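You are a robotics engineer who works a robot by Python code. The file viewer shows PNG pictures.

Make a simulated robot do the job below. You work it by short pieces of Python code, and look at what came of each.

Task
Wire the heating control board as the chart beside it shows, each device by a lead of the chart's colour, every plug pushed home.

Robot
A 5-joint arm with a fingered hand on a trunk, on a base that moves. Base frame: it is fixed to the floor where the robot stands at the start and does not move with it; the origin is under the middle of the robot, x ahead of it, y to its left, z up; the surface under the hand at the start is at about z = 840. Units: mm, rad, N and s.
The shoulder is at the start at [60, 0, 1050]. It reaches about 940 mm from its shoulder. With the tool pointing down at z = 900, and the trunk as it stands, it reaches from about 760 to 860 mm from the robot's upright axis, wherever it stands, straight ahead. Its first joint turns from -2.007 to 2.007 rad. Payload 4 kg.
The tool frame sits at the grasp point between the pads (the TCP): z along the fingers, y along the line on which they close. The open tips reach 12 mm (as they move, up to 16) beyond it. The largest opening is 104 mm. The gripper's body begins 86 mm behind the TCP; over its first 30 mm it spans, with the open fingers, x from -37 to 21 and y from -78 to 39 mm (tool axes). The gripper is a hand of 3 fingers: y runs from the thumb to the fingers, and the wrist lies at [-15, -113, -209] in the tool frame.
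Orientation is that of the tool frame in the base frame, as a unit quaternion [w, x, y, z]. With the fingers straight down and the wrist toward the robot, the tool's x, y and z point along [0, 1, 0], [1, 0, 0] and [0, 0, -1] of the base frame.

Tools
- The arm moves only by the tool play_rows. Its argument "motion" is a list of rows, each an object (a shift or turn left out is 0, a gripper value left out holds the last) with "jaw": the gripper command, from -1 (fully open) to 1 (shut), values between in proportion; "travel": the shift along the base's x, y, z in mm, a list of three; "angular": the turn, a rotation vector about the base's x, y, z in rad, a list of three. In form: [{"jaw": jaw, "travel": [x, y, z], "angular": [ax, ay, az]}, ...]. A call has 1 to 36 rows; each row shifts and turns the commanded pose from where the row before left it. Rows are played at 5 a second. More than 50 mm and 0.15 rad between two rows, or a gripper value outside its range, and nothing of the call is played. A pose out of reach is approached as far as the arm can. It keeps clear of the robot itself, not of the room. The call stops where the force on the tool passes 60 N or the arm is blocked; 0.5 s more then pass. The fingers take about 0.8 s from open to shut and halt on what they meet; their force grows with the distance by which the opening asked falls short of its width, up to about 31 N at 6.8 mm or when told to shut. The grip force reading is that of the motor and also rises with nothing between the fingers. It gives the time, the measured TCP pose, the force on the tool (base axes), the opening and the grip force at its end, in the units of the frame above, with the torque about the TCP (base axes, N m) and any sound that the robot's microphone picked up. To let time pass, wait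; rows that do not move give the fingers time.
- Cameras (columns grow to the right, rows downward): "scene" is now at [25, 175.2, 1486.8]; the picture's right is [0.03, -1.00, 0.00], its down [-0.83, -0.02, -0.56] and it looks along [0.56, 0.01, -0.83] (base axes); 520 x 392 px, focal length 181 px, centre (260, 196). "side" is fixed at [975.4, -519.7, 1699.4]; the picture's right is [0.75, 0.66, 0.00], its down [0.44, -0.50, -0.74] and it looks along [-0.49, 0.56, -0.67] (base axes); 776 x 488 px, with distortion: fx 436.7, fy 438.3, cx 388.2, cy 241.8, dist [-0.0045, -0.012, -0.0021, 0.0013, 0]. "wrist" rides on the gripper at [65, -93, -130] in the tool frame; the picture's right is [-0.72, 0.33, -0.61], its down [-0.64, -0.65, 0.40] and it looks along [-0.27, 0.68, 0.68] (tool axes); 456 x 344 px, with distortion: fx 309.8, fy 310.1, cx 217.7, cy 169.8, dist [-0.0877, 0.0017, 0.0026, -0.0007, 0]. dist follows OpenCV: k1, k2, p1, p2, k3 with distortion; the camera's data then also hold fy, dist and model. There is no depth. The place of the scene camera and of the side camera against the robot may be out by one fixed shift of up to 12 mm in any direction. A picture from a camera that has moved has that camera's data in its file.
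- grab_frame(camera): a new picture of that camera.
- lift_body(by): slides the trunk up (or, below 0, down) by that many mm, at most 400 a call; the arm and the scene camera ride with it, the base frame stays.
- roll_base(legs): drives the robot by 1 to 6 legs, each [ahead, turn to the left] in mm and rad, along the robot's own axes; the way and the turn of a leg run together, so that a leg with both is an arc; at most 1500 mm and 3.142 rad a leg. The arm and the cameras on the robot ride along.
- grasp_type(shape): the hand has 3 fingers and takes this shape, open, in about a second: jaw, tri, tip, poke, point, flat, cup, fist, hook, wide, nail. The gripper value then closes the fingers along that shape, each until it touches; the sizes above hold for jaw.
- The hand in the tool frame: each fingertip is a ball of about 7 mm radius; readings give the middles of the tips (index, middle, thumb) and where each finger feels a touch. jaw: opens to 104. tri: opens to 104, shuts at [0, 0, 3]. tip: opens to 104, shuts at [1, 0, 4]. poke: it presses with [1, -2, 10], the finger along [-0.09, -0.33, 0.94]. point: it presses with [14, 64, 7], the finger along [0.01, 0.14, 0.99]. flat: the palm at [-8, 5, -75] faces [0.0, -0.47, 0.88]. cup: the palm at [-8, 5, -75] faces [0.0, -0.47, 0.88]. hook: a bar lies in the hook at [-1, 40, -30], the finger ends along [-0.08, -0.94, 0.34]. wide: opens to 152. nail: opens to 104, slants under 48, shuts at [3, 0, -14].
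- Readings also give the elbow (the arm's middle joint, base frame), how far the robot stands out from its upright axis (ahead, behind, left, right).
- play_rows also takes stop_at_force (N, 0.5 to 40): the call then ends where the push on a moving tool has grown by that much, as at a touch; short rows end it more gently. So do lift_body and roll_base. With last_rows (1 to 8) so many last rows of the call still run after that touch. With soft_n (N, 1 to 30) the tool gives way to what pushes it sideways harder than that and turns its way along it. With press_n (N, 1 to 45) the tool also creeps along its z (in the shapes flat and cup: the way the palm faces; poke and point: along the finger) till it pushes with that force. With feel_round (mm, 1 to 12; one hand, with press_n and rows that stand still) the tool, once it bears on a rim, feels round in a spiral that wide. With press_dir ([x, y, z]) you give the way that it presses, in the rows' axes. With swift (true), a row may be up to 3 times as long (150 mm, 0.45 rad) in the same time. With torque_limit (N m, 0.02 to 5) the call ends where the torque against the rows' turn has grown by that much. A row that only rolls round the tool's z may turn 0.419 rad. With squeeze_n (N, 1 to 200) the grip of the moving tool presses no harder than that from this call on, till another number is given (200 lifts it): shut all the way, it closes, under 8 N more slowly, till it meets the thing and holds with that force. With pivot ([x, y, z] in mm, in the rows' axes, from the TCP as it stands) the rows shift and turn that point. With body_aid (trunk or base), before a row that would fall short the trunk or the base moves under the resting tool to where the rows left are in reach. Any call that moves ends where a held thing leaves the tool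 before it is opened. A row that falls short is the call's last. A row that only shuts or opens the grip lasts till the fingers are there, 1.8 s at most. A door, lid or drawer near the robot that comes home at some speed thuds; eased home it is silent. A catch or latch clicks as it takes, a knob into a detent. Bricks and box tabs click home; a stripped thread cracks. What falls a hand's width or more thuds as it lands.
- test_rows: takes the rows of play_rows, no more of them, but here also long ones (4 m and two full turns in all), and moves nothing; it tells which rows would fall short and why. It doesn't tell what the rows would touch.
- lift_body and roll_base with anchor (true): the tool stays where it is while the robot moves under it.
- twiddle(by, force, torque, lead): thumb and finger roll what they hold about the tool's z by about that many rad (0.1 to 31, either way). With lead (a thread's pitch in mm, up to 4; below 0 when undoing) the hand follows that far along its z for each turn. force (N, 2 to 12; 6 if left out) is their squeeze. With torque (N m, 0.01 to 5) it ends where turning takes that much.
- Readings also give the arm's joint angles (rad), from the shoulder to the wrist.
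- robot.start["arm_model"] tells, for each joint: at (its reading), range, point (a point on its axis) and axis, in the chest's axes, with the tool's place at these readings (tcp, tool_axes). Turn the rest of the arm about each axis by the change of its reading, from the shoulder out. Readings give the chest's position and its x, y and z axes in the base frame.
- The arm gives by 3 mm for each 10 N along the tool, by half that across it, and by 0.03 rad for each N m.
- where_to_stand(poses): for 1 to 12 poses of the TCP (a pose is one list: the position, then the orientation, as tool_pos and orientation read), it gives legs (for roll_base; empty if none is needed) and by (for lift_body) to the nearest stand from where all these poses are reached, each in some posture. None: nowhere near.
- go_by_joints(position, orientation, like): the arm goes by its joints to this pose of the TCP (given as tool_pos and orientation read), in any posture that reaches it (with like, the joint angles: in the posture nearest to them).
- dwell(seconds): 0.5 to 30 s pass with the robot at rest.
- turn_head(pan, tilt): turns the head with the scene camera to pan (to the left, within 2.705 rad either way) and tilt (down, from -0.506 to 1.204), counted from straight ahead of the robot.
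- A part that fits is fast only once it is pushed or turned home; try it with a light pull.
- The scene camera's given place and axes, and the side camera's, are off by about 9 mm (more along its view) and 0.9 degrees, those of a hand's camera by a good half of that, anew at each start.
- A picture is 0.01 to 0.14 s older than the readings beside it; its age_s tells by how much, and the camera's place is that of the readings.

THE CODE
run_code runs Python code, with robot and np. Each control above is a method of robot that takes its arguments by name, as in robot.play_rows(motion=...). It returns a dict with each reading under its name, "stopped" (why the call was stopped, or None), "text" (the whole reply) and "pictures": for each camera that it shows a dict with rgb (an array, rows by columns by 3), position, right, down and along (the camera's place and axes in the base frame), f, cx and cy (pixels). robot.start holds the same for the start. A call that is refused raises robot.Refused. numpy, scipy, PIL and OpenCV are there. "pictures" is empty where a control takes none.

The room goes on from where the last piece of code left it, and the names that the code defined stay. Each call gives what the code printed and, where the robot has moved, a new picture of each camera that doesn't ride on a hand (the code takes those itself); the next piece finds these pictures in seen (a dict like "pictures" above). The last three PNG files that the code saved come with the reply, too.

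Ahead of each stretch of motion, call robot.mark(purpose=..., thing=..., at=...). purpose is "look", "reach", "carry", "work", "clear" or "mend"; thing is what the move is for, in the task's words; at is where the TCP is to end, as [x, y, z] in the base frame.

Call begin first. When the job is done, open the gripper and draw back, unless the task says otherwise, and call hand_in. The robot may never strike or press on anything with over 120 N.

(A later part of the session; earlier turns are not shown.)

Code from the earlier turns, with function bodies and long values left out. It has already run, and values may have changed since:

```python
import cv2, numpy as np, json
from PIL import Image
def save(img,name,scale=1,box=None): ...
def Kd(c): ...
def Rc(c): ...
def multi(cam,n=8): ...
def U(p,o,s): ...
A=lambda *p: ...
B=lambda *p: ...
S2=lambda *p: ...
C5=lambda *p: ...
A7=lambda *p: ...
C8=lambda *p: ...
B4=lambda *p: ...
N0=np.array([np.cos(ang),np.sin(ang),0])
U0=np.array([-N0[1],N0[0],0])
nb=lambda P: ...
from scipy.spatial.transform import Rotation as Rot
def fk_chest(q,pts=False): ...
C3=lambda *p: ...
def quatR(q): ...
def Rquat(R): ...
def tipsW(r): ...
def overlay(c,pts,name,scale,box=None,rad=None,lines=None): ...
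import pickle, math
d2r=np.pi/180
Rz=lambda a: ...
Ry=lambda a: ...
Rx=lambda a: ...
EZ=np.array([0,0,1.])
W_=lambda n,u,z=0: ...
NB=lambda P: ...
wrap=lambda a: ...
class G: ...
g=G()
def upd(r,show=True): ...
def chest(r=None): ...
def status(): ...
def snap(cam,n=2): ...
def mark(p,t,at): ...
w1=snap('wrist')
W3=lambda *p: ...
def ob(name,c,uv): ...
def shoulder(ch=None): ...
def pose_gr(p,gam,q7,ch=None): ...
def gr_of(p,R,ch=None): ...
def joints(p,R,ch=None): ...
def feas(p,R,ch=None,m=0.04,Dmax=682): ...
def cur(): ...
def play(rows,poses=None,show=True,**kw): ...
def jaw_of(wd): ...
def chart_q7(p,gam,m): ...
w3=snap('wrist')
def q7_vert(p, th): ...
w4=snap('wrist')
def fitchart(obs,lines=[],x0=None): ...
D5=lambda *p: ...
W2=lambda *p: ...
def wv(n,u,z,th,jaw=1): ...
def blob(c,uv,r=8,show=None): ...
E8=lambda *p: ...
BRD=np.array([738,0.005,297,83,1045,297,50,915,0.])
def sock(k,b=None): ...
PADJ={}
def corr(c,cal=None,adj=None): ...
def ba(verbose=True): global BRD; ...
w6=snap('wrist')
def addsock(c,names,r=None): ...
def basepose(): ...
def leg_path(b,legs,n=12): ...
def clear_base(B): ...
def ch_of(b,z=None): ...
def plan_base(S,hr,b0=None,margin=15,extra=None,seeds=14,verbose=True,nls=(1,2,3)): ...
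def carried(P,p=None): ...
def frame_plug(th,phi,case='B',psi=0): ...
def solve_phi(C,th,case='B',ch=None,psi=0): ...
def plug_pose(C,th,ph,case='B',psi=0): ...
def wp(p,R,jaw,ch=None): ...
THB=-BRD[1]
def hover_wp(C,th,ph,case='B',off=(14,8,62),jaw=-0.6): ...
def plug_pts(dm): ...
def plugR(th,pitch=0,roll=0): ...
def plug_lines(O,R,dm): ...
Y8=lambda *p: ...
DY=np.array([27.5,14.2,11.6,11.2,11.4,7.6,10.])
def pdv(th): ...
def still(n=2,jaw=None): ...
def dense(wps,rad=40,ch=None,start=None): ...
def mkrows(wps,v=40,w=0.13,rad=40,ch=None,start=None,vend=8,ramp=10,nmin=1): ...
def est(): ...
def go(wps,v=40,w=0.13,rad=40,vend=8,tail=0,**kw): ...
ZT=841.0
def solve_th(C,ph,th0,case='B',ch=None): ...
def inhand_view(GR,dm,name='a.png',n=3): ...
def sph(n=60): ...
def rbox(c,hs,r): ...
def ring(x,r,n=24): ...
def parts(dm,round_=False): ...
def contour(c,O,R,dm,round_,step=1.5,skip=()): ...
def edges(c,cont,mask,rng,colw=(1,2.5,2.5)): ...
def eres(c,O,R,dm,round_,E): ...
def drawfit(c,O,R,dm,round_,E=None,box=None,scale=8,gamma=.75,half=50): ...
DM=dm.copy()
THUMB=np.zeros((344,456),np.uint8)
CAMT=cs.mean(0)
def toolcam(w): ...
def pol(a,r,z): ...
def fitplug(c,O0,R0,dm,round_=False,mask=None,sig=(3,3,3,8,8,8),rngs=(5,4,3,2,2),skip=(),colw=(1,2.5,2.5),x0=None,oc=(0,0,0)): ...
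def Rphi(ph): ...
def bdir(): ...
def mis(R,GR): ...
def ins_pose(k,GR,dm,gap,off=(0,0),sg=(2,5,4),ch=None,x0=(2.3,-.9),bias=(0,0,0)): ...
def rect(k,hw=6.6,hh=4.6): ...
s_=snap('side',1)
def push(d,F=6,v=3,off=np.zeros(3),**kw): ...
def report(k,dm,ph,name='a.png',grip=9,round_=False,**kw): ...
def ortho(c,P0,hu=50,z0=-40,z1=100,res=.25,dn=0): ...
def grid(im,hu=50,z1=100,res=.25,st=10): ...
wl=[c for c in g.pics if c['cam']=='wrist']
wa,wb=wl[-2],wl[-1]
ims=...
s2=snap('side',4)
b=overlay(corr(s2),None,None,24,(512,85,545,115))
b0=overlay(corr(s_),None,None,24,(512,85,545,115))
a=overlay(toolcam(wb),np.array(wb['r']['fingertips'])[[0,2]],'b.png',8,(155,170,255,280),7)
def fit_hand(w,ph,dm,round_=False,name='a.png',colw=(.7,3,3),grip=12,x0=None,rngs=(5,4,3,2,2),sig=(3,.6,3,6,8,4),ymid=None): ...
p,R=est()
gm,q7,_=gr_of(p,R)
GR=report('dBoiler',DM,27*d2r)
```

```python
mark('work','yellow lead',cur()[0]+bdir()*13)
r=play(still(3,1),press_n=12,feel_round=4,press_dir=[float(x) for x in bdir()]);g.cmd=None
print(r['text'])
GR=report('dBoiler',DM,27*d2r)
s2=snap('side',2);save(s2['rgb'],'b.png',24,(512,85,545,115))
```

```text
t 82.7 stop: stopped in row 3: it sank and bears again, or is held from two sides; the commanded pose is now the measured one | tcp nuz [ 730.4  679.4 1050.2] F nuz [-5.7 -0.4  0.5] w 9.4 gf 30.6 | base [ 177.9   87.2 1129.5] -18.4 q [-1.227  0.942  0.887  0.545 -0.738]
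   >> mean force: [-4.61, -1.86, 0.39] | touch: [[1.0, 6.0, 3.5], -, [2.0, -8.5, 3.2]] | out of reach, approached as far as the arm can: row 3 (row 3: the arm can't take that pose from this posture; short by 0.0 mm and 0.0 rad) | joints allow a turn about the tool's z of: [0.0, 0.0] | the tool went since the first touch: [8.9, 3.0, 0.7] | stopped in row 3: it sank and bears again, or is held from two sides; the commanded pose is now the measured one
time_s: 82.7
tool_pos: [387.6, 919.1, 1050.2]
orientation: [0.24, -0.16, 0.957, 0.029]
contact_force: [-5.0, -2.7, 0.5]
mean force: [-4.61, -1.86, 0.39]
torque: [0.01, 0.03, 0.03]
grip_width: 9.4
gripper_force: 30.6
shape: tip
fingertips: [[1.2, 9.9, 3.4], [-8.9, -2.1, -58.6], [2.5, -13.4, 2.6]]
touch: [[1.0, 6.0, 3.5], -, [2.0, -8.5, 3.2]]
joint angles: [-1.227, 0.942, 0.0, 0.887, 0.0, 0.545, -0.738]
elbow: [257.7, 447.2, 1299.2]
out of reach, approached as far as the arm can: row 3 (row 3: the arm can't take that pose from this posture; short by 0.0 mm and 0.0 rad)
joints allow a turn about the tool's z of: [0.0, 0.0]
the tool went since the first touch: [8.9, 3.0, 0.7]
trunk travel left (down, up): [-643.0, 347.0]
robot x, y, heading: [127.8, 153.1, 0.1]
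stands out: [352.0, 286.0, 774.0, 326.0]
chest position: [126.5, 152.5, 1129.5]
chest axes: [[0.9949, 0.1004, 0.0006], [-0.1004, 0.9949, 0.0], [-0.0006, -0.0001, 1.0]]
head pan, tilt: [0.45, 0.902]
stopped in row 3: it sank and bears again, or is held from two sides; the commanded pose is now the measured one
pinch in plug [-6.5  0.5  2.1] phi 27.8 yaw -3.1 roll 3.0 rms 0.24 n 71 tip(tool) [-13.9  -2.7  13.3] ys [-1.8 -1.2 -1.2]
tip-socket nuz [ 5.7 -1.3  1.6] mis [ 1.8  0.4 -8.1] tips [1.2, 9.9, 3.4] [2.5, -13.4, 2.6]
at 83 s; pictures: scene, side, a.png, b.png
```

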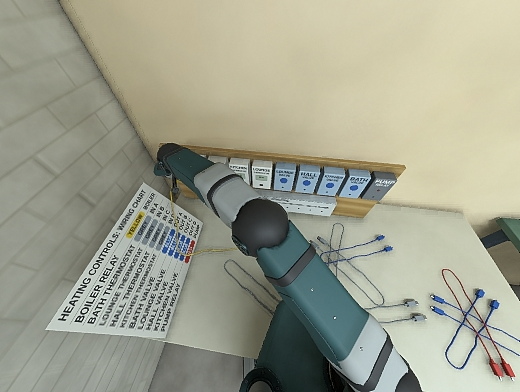

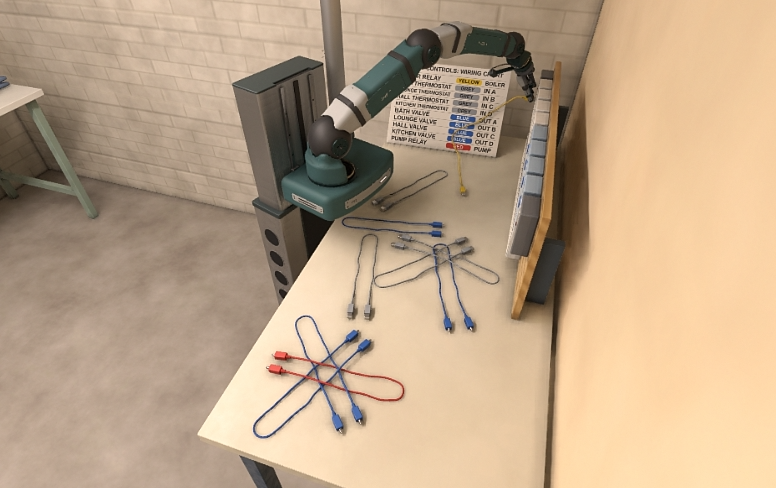

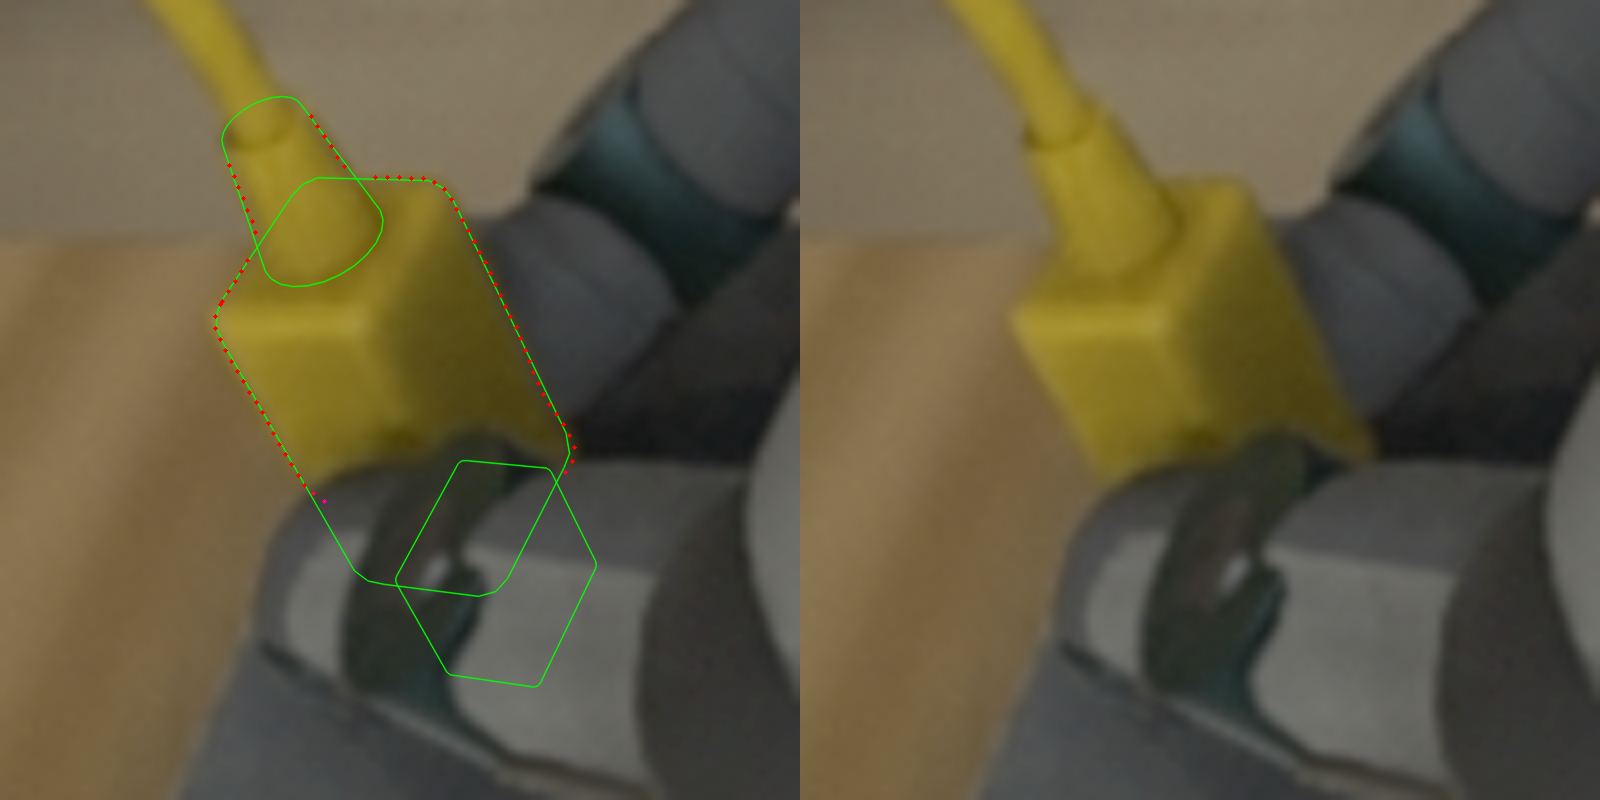

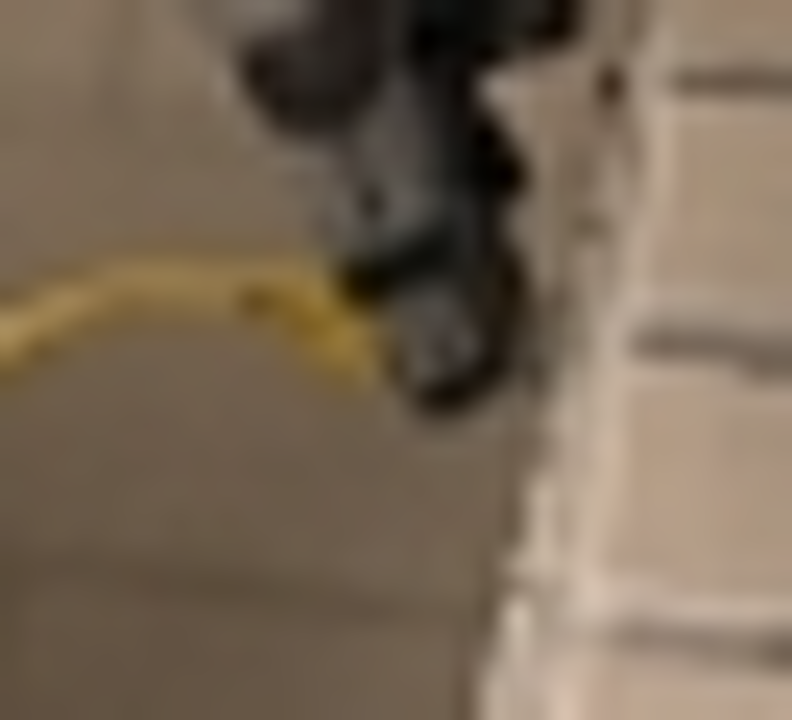

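```python
r=push(9,14,v=1.5,off=-U0*1.0)
print(r['text'])
GR=report('dBoiler',DM,27*d2r,grip=7)
s2=snap('side',2);save(s2['rgb'],'b.png',24,(512,85,545,115))
```

```text
t 84.5 stop: None | tcp nuz [ 734.1  678.3 1051.3] F nuz [-16.2  -1.6   0.5] w 9.1 gf 31.0 | base [ 176.2   87.8 1129.1] -18.4 q [-1.22   0.96   0.852  0.567 -0.737]
   >> touch: [[1.9, 4.5, 3.1], -, [1.6, -10.3, 3.2]] | joints allow a turn about the tool's z of: [0.0, 0.0]
   err nuz [-5.3 -0.   1.1] rot [-0.19  0.22  0.15]
time_s: 84.5
tool_pos: [391.4, 919.6, 1051.3]
orientation: [0.239, -0.157, 0.958, 0.026]
contact_force: [-14.1, -8.1, 0.5]
torque: [0.0, 0.05, 0.02]
grip_width: 9.1
gripper_force: 31.0
shape: tip
fingertips: [[2.1, 8.5, 3.1], [-8.9, -2.1, -58.6], [2.7, -13.6, 3.2]]
touch: [[1.9, 4.5, 3.1], -, [1.6, -10.3, 3.2]]
joint angles: [-1.22, 0.96, 0.0, 0.852, 0.0, 0.567, -0.737]
elbow: [262.3, 446.7, 1296.3]
joints allow a turn about the tool's z of: [0.0, 0.0]
trunk travel left (down, up): [-643.0, 347.0]
robot x, y, heading: [127.6, 153.1, 0.1]
stands out: [357.0, 286.0, 775.0, 326.0]
chest position: [124.7, 152.3, 1129.1]
chest axes: [[0.9948, 0.1014, 0.0017], [-0.1014, 0.9948, 0.0006], [-0.0016, -0.0008, 1.0]]
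head pan, tilt: [0.45, 0.902]
pinch in plug [-5.6  0.5  2.3] phi 28.7 yaw 0.4 roll 3.1 rms 0.20 n 66 tip(tool) [-12.9  -2.5  13.3] ys [-2.6 -1.2 -2.9]
tip-socket nuz [ 8.4 -2.3  2.2] mis [ 1.7 -0.8 -5.1] tips [2.1, 8.5, 3.1] [2.7, -13.6, 3.2]
at 85 s; pictures: scene, side, a.png, b.png
```

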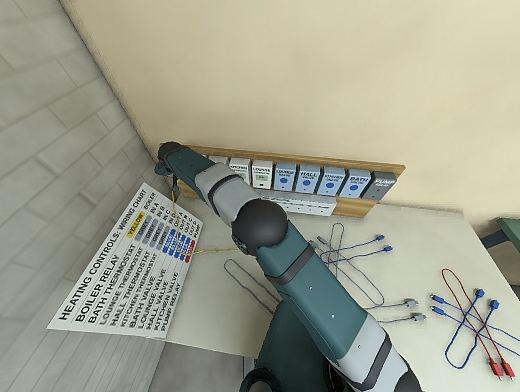

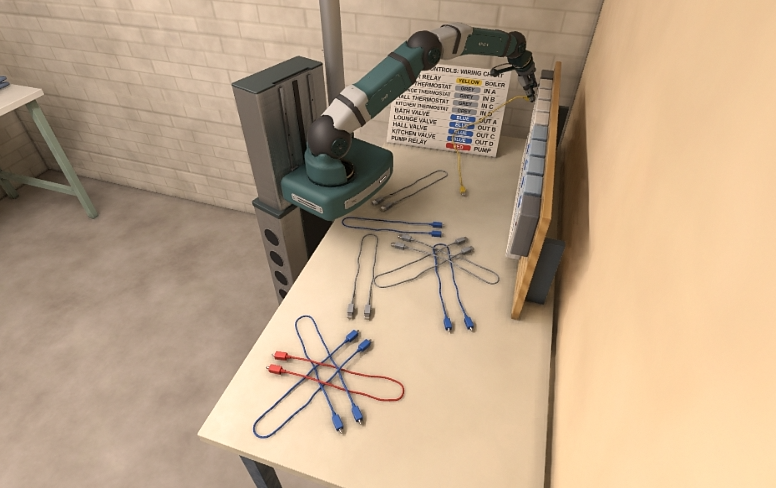

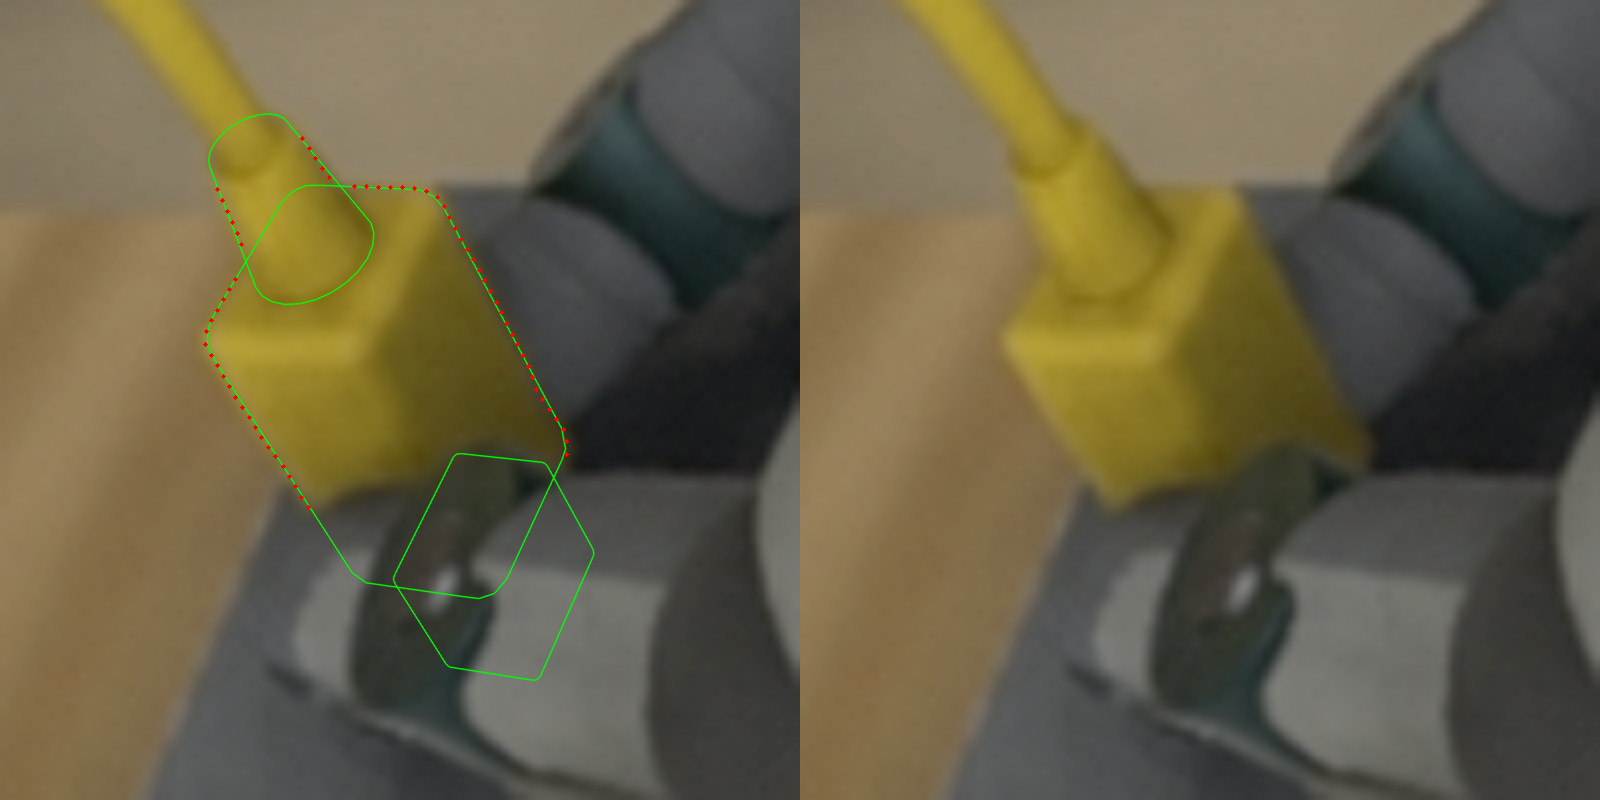

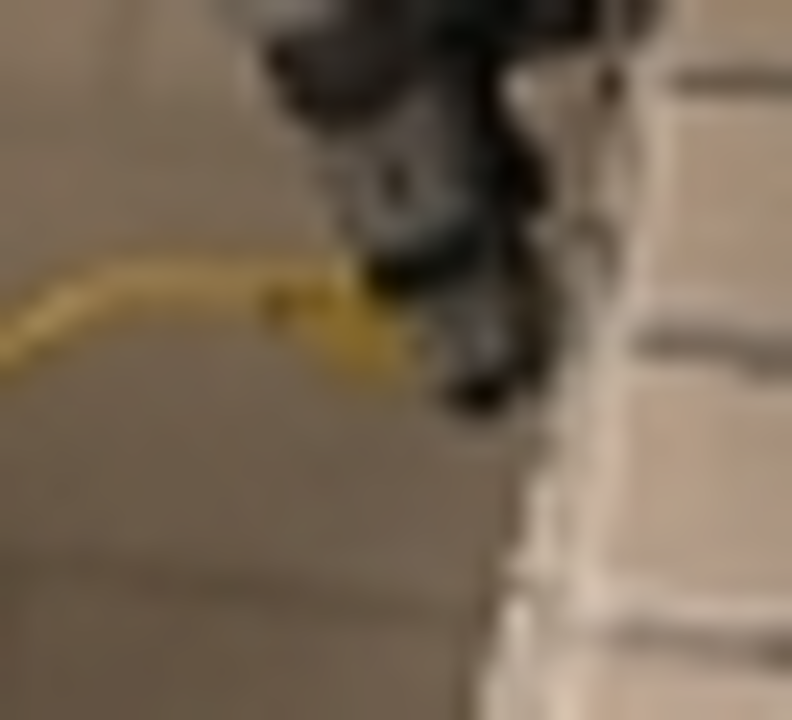

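```python
def rel(d,n=2,tail=2,jaw=None,**kw):
    p,R=cur();gm,q7,_=gr_of(p,R);d=np.array(d,float);rows=[];Rp=pose_gr(p,gm,q7)
    for i in range(n):
        R2=pose_gr(p+d*(i+1)/n,gm,q7);rows.append({'jaw':float(g.jaw if jaw is None else jaw),'travel':[float(x) for x in d/n],'angular':[float(x) for x in Rot.from_matrix(R2@Rp.T).as_rotvec()]});Rp=R2
    g.cmd=None;r=play(rows+still(tail,rows[-1]['jaw']),**kw)
    if 'mean force' in r: print('   mean F nuz',NB(np.array(r['mean force'])).round(2))
    return r
rel(-bdir()*6,3,3)
GR=report('dBoiler',DM,27*d2r,grip=7)
rel(-bdir()*2.5,2,3)
GR=report('dBoiler',DM,27*d2r,grip=7,name='b.png')
```

```text
t 85.8 stop: None | tcp nuz [ 732.4  678.7 1049.4] F nuz [-7.2 -0.9 -0.1] w 8.8 gf 31.2 | base [ 176.7   88.1 1130.1] -18.4 q [-1.223  0.948  0.874  0.553 -0.733]
   >> mean force: [-6.03, -3.52, -0.07] | touch: [[1.5, 6.4, 2.5], -, [1.3, -8.9, 2.6]] | joints allow a turn about the tool's z of: [0.0, 0.0]
   mean F nuz [-6.94 -0.74 -0.07]
pinch in plug [-7.   0.7  1.8] phi 28.2 yaw 1.6 roll 3.1 rms 0.20 n 64 tip(tool) [-14.4  -1.7  13.5] ys [-2.4 -1.2 -1.2]
tip-socket nuz [ 8.2 -1.2  0.7] mis [ 1.9 -0.5 -4.1] tips [1.3, 8.6, 2.6] [-0.9, -13.5, 2.3]
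t 86.9 stop: None | tcp nuz [ 732.3  678.3 1050.5] F nuz [-3.6 -3.   0.7] w 8.2 gf 31.3 | base [ 176.8   87.7 1130.1] -18.4 q [-1.223  0.944  0.881  0.548 -0.731]
   >> mean force: [-2.72, -3.07, -0.09] | touch: [[0.2, 6.5, 2.9], -, [-0.2, -8.9, 3.1]] | joints allow a turn about the tool's z of: [0.0, 0.0]
   mean F nuz [-3.74 -1.68 -0.09]
pinch in plug [-7.9  0.5  1.6] phi 26.3 yaw 3.0 roll 0.8 rms 0.20 n 62 tip(tool) [-15.6  -1.2  13.2] ys [-2.8 -1.2 -1.2]
tip-socket nuz [ 9.1 -1.2  2.7] mis [-0.5  1.2 -2.6] tips [1.3, 8.6, 2.6] [-1.0, -14.1, 2.7]
at 87 s; pictures: scene, side, a.png, b.png
```

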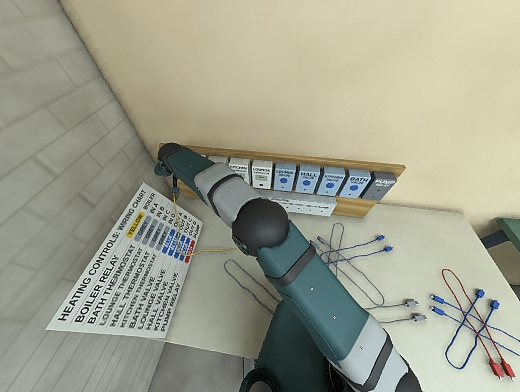

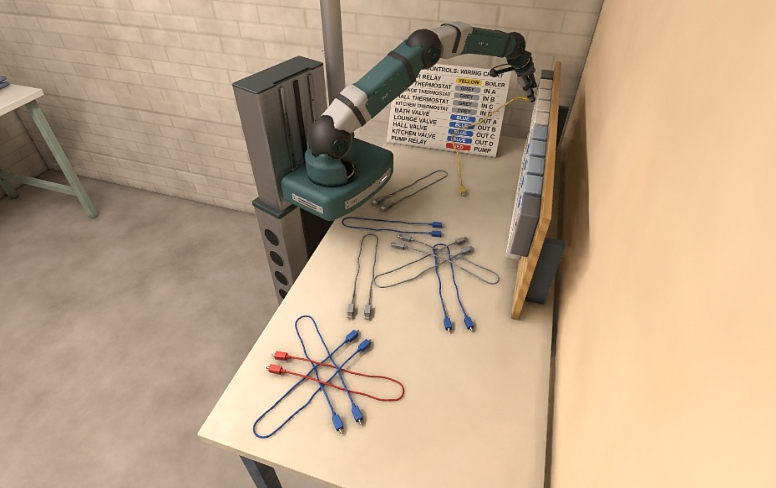

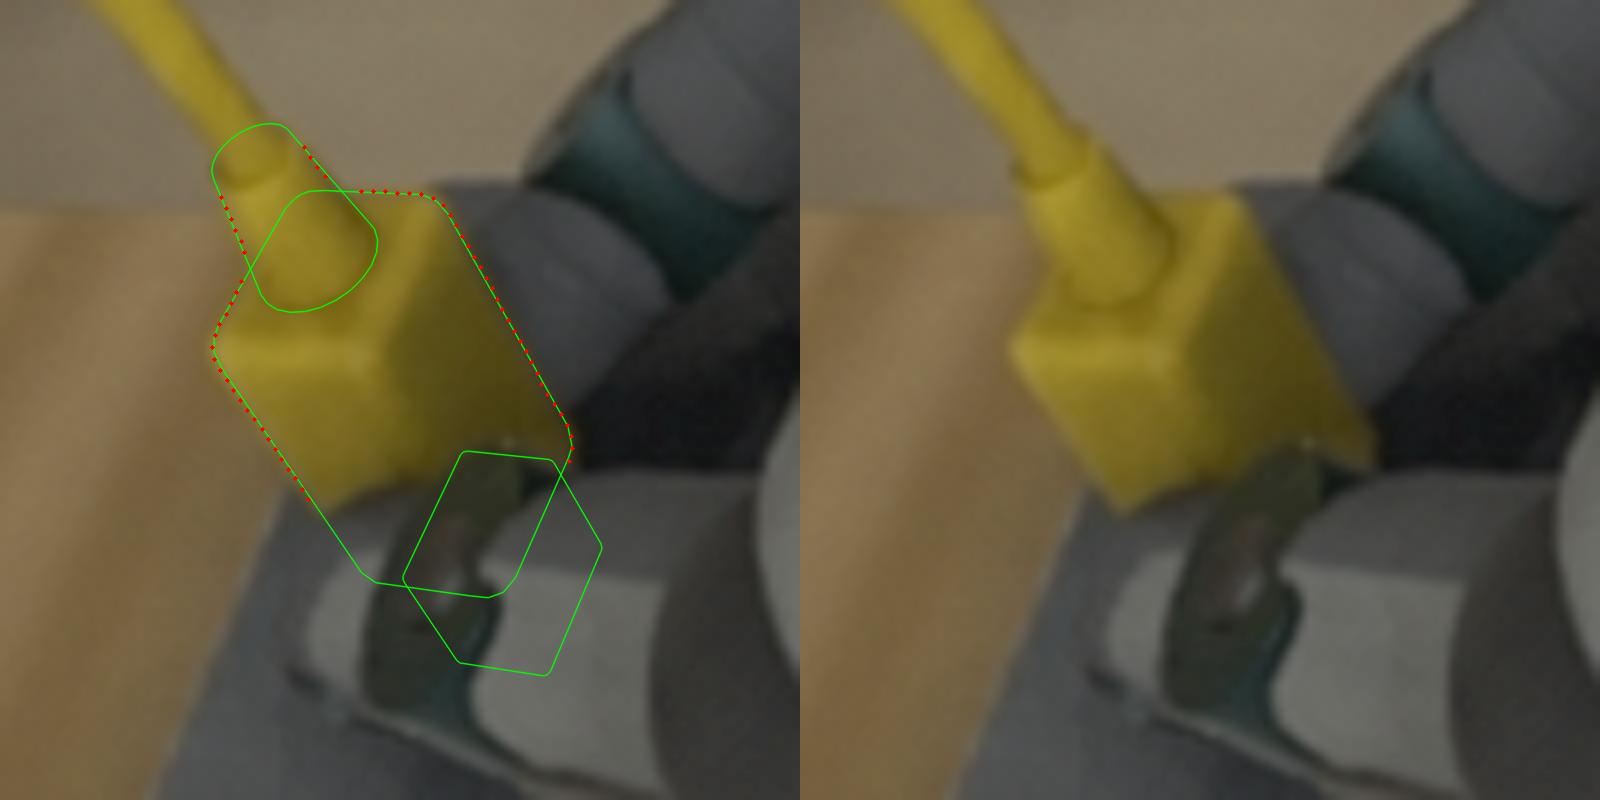

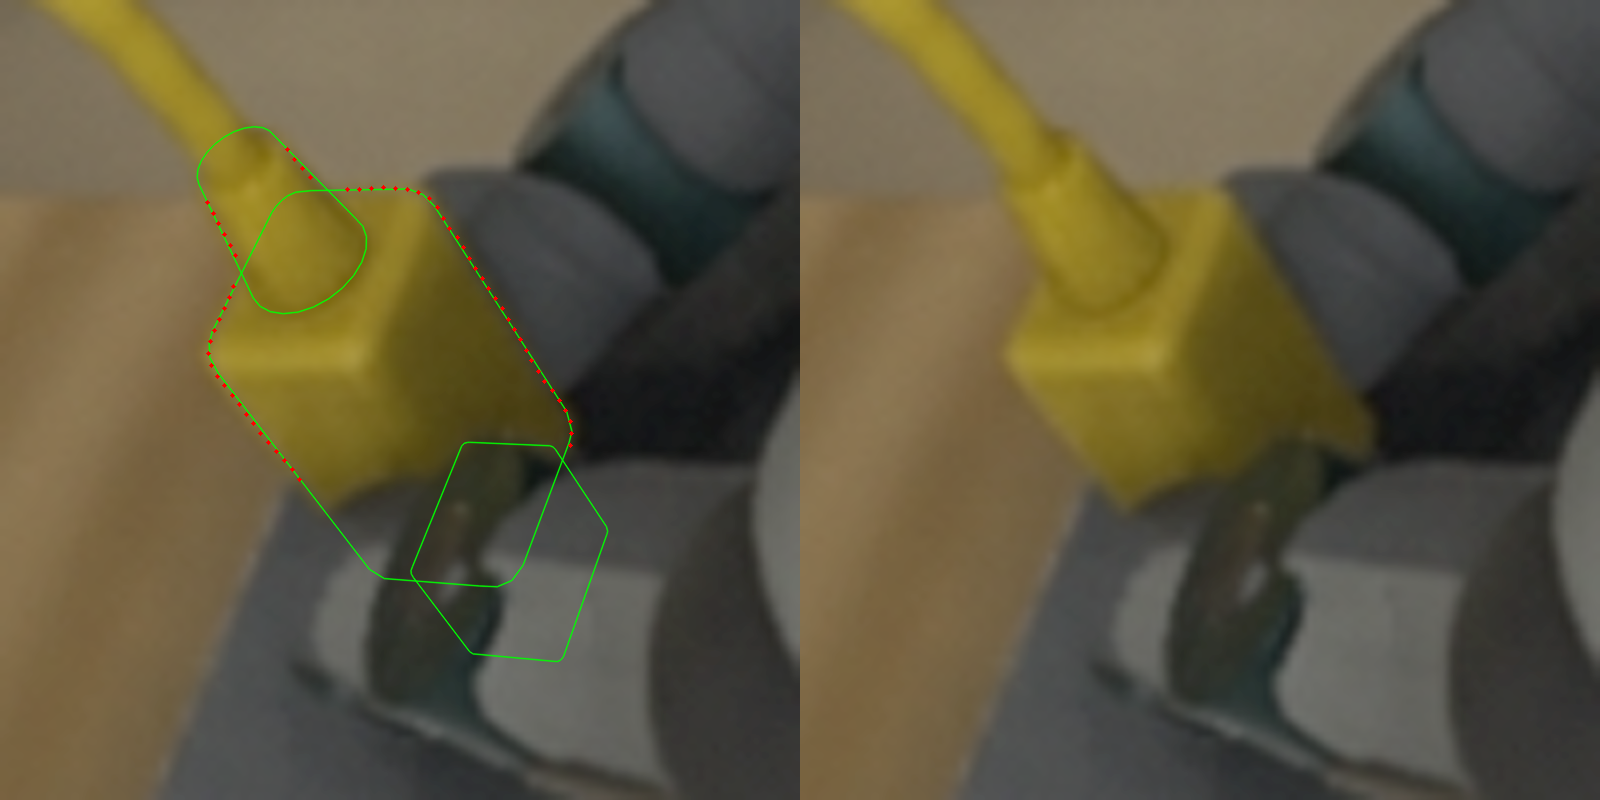

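```python
rel(-bdir()*4.5,3,3)
GR=report('dBoiler',DM,27*d2r,grip=8,name='b.png')
```

```text
t 88.2 stop: None | tcp nuz [ 731.5  677.4 1049.7] F nuz [ 6.6 -4.6 -0.2] w 8.1 gf 31.2 | base [ 178.5   86.1 1130.3] -18.5 q [-1.227  0.93   0.911  0.524 -0.737]
   >> mean force: [5.43, -1.28, -0.16] | touch: [[1.3, 5.7, 2.9], -, [-0.7, -8.0, 3.0]] | joints allow a turn about the tool's z of: [0.0, 0.0]
   mean F nuz [ 4.43 -3.39 -0.16]
pinch in plug [-9.   0.5  1.3] phi 26.5 yaw 3.4 roll 0.7 rms 0.22 n 60 tip(tool) [-16.8  -1.1  13.4] ys [-2.9 -1.2 -1.2]
tip-socket nuz [ 9.5 -1.8  2.3] mis [-0.4  1.5 -1.7] tips [1.3, 8.6, 2.6] [-1.6, -14.4, 2.9]
at 88 s; pictures: scene, side, b.png
```

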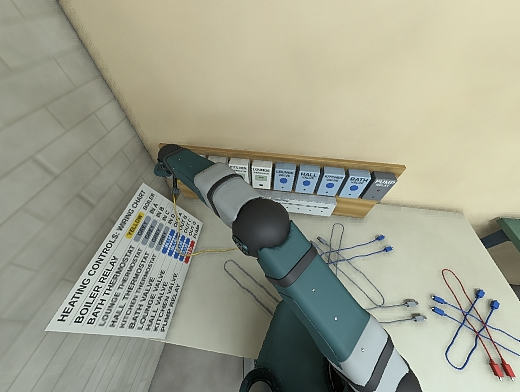

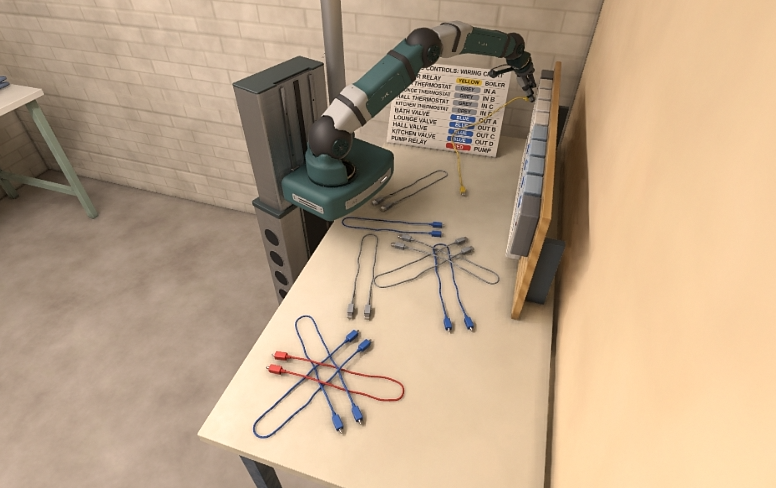

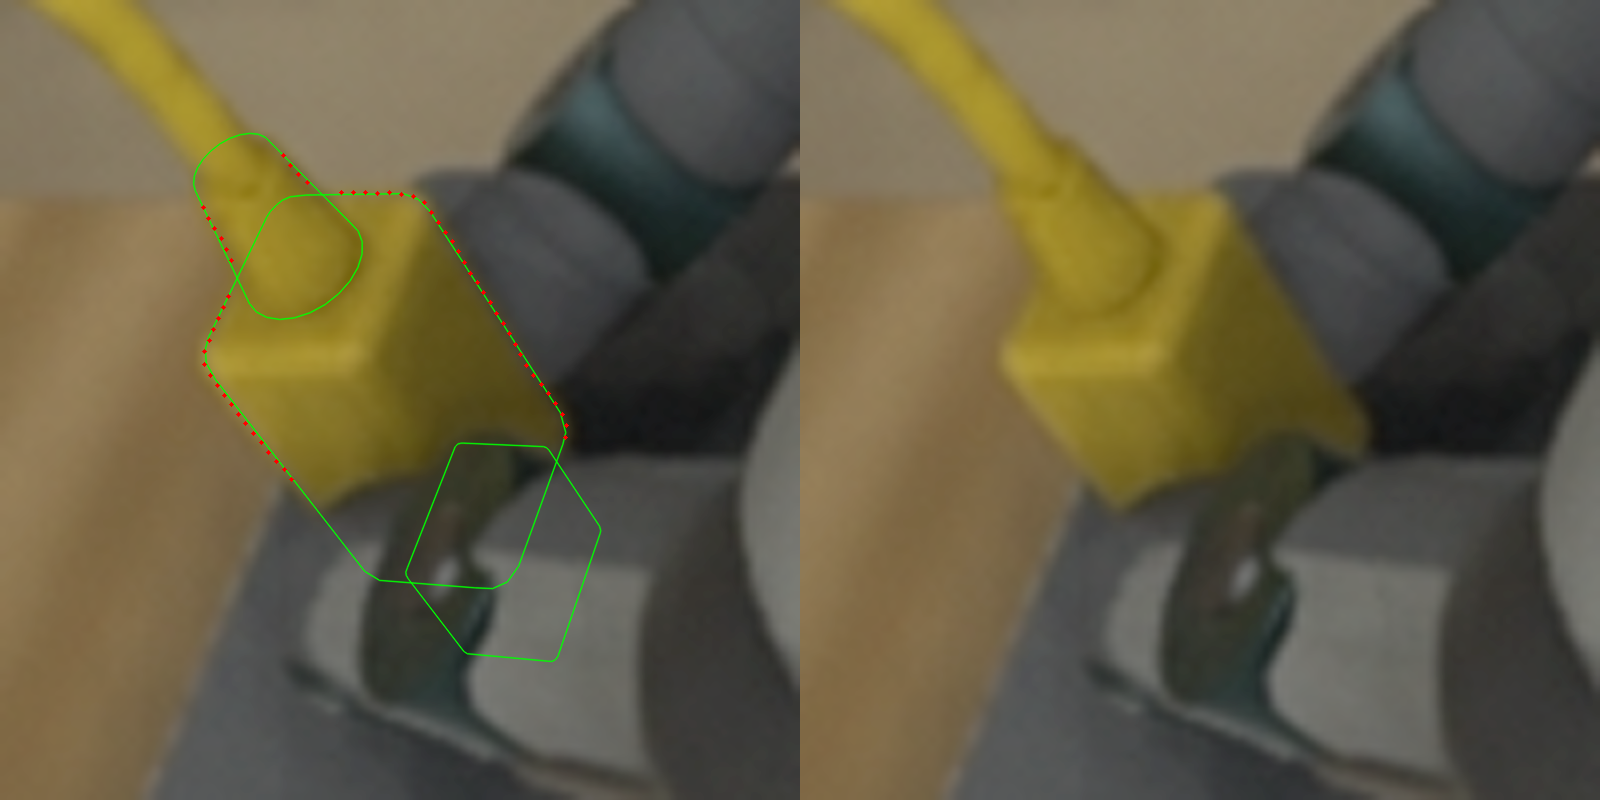

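```python
mark('clear','yellow lead',cur()[0]+W_(-30,-5,35))
play([{'jaw':0.4}])
p,R=cur();gm,q7,_=gr_of(p,R);g.cmd=None
go([(p+W_(-8,0,22),gm,q7,0.4),(p+W_(-22,-25,42),gm,q7,-0.6)],v=25,rad=15)
w=snap('wrist',3);c=corr(w)
O_,R_,inf=fitplug(c,sock('dBoiler')+EZ*1,plugR(THB),DM,False,None,sig=(3,2,2,4,4,4),skip=(2,),colw=(.7,3,3));print(inf['x'],inf['rms'])
Image.fromarray(drawfit(c,O_,R_,DM,False,inf['E'])).save('a.png');save(w['rgb'],'b.png',3)
s2=snap('side',3);save(s2['rgb'],'c.png',10,(430,85,550,205))
```

```text
t 90.5 stop: None | tcp nuz [ 731.8  678.6 1049.9] F nuz [-0.1  0.   0. ] w 32.5 gf 0.0 | base [ 176.2   88.  1129.3] -18.4 q [-1.223  0.93   0.913  0.52  -0.735]
   >> mean force: [0.07, -0.41, 0.28] | joints allow a turn about the tool's z of: [0.0, 0.0]
t 91.8 stop: None | tcp nuz [ 705.8  655.2 1091.5] F nuz [0.7 0.3 0.1] w 81.4 gf 0.1 | base [ 176.2   88.  1129.3] -18.4 q [-1.232  0.764  1.089  0.517 -0.742]
   >> joints allow a turn about the tool's z of: [0.0, 0.0]
   err nuz [-4.   1.6 -0.4] rot [-0.37  0.01  0.55]
[-1.65  -2.522  0.379 -0.362 -0.042 -0.797] 0.1697590930555816
at 92 s; pictures: scene, side, a.png, b.png, c.png
```

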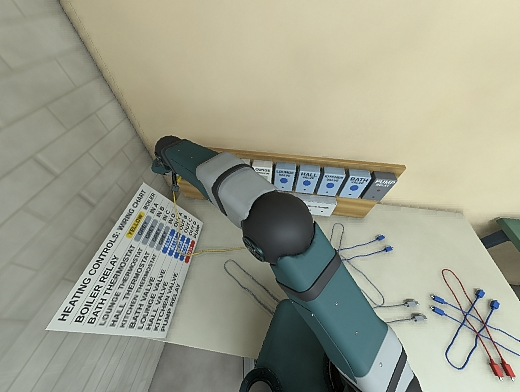

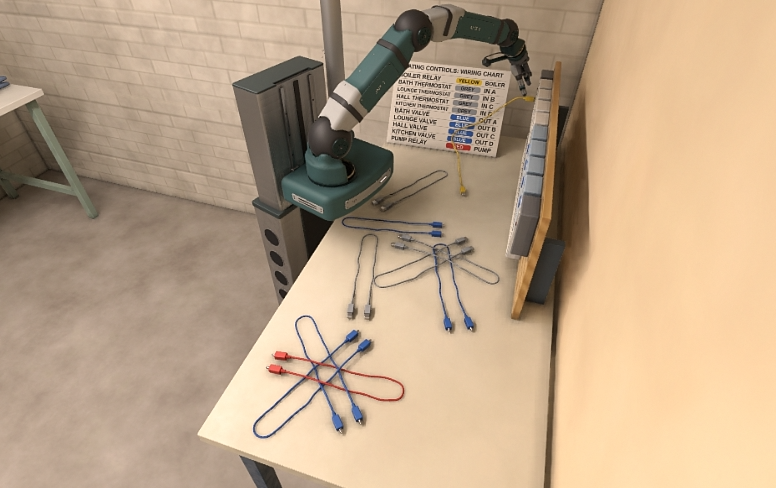

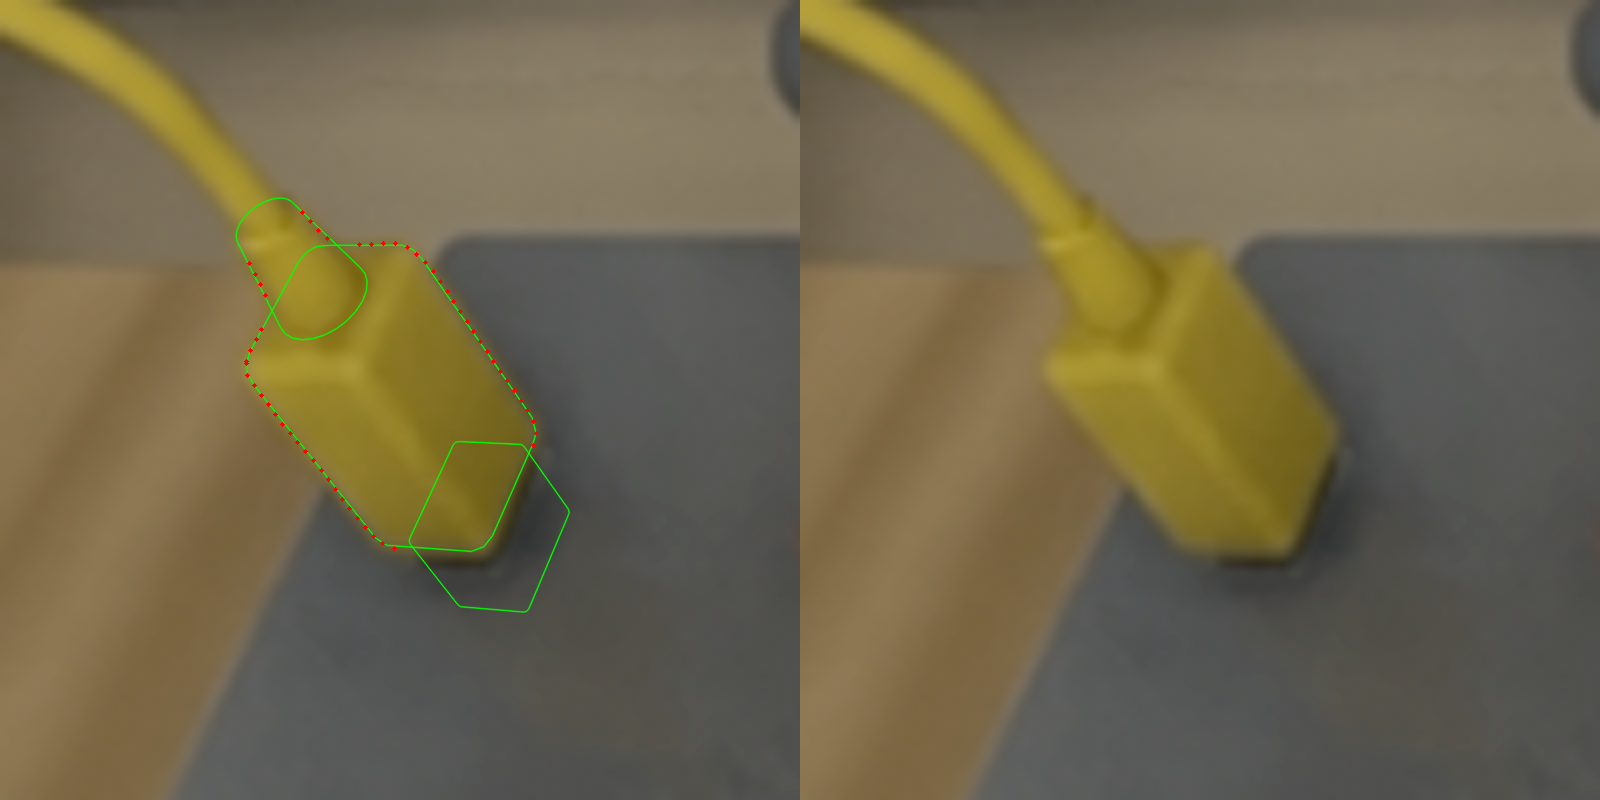

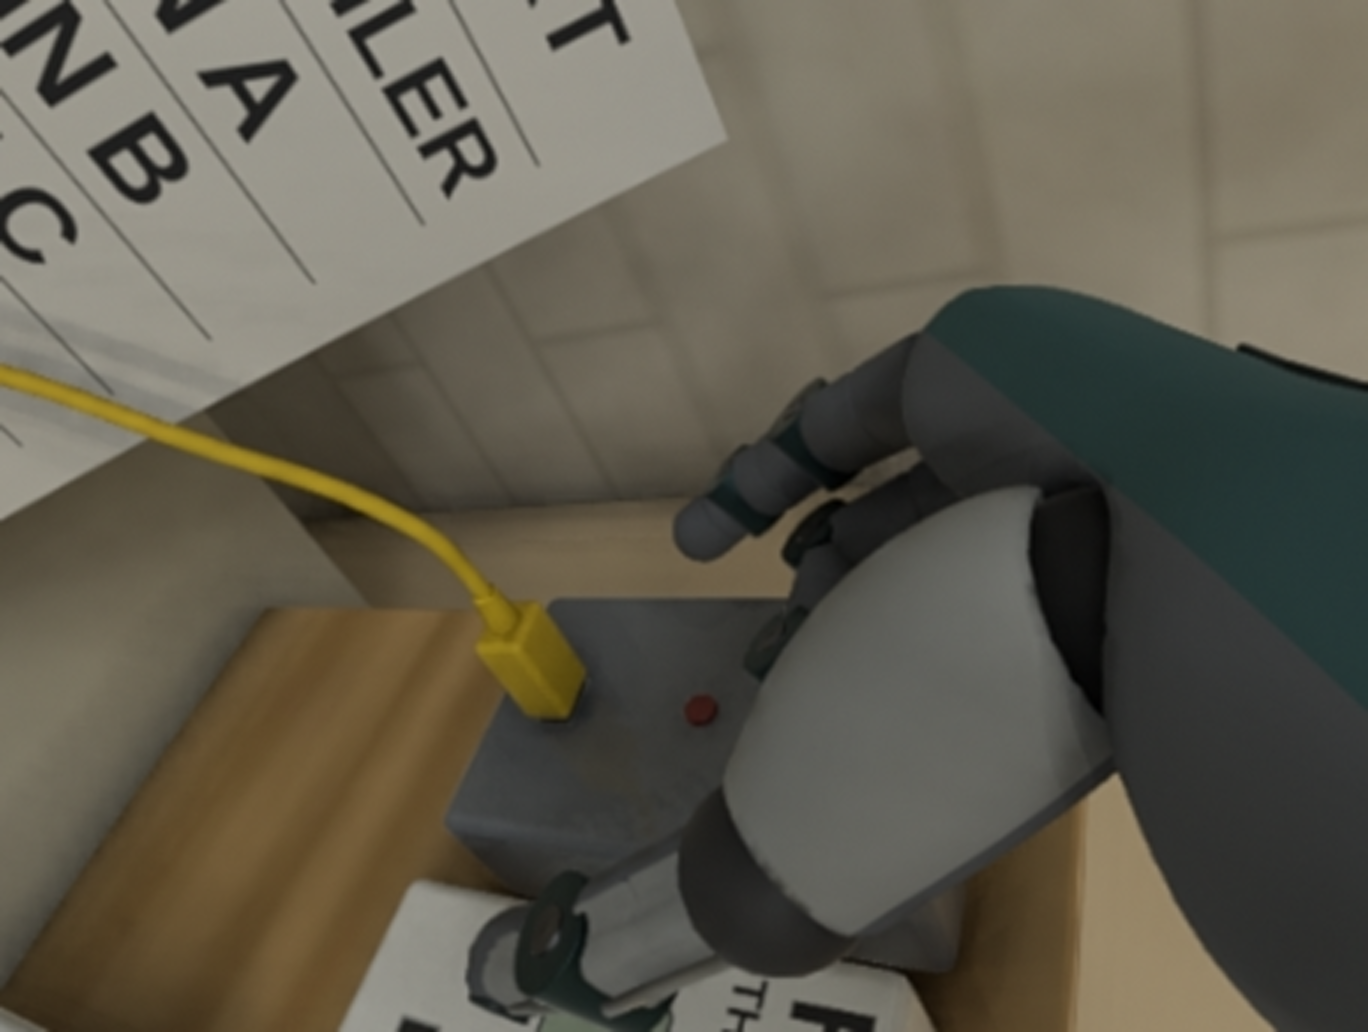

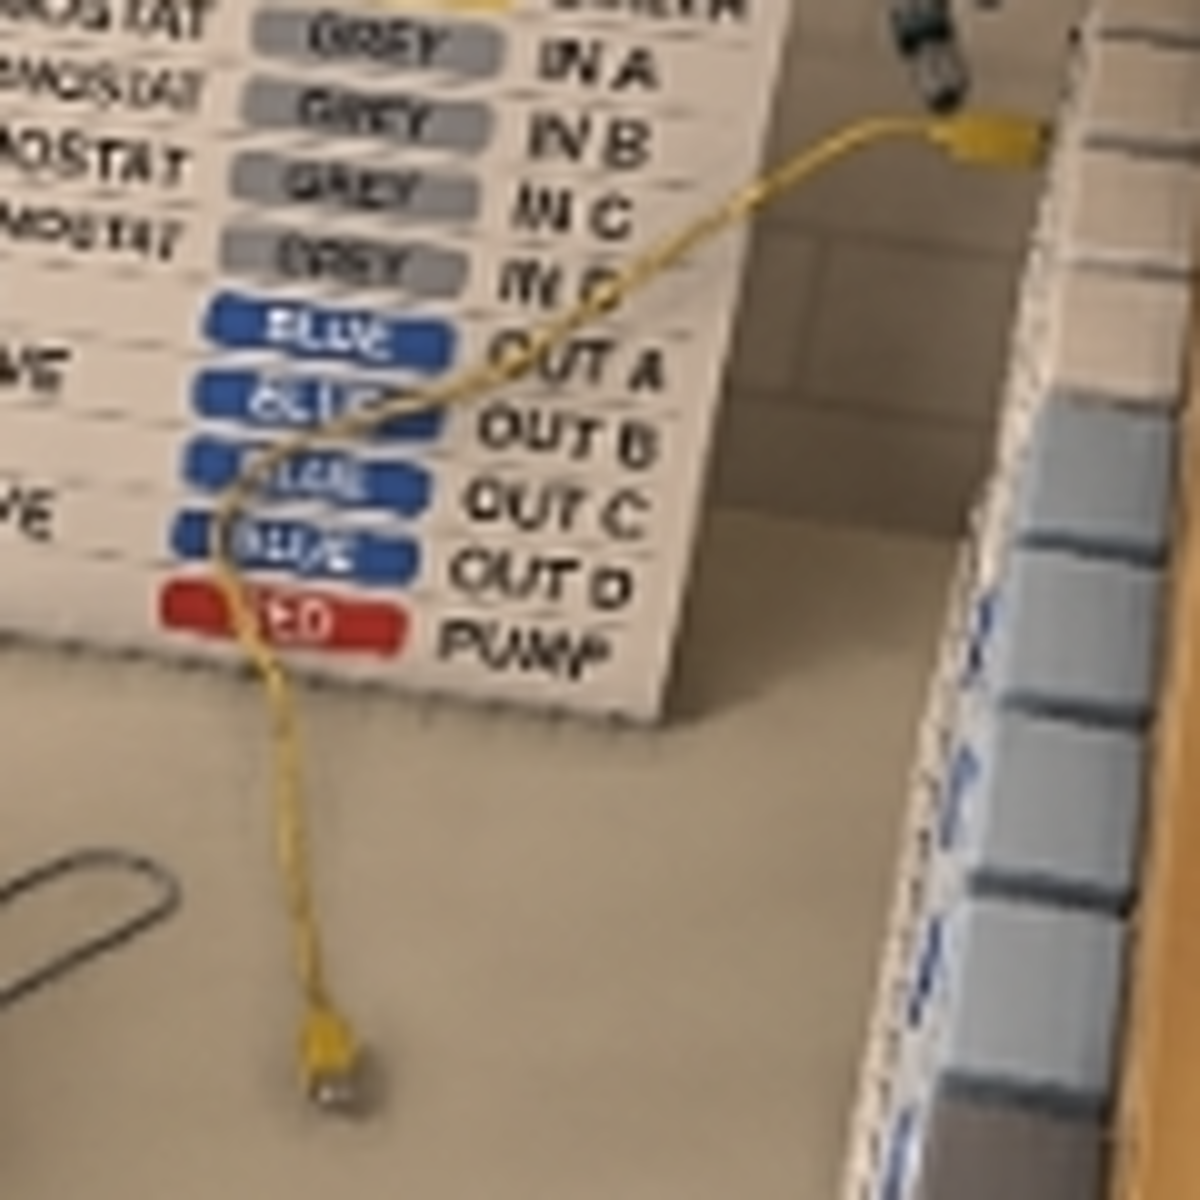

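```python
OFF={'flat':np.array([-1.8,-1.7,1.8])}
def ortho_table(c,n0,u0,half=60,res=.25,z=None):
    z=ZT+8 if z is None else z
    uu,nn=np.meshgrid(np.arange(u0+half,u0-half-.01,-res),np.arange(n0+half,n0-half-.01,-res))
    P=nn.reshape(-1,1)*N0+uu.reshape(-1,1)*U0+z*EZ
    K,d=Kd(c);Q=(P-c['position'])@Rc(c).T;x,y=Q[:,0]/Q[:,2],Q[:,1]/Q[:,2];r2=x*x+y*y;k=1+d[0]*r2+d[1]*r2*r2
    X=(x*k+2*d[2]*x*y+d[3]*(r2+2*x*x))*K[0,0]+K[0,2];Y=(y*k+d[2]*(r2+2*y*y)+2*d[3]*x*y)*K[1,1]+K[1,2];X[((r2>2)&(d[0]!=0))|(Q[:,2]<10)]=-10
    return cv2.remap(c['rgb'],X.astype(np.float32).reshape(uu.shape),Y.astype(np.float32).reshape(uu.shape),cv2.INTER_CUBIC)
def topview(c,n0,u0,half,res,name,st=50,z=None):
    im=ortho_table(corr(c),n0,u0,half,res,z).copy()
    for n in np.arange(np.ceil((n0-half)/st)*st,n0+half,st):
        for u in np.arange(np.ceil((u0-half)/st)*st,u0+half,st): cv2.drawMarker(im,(int((u0+half-u)/res),int((n0+half-n)/res)),(255,0,255),0,6)
        cv2.putText(im,'%d'%n,(0,int((n0+half-n)/res)+4),0,.45,(0,0,0),1)
    for u in np.arange(np.ceil((u0-half)/st)*st,u0+half,st): cv2.putText(im,'%d'%u,(int((u0+half-u)/res)-14,12),0,.45,(0,0,0),1)
    if name: Image.fromarray(im).save(name)
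    return im
c_=snap('scene',2)
Image.fromarray(np.hstack([topview(s2,560,400,200,.5,None),topview(c_,560,400,200,.5,None)])).save('a.png')
```

```text
at 92 s; pictures: a.png
```

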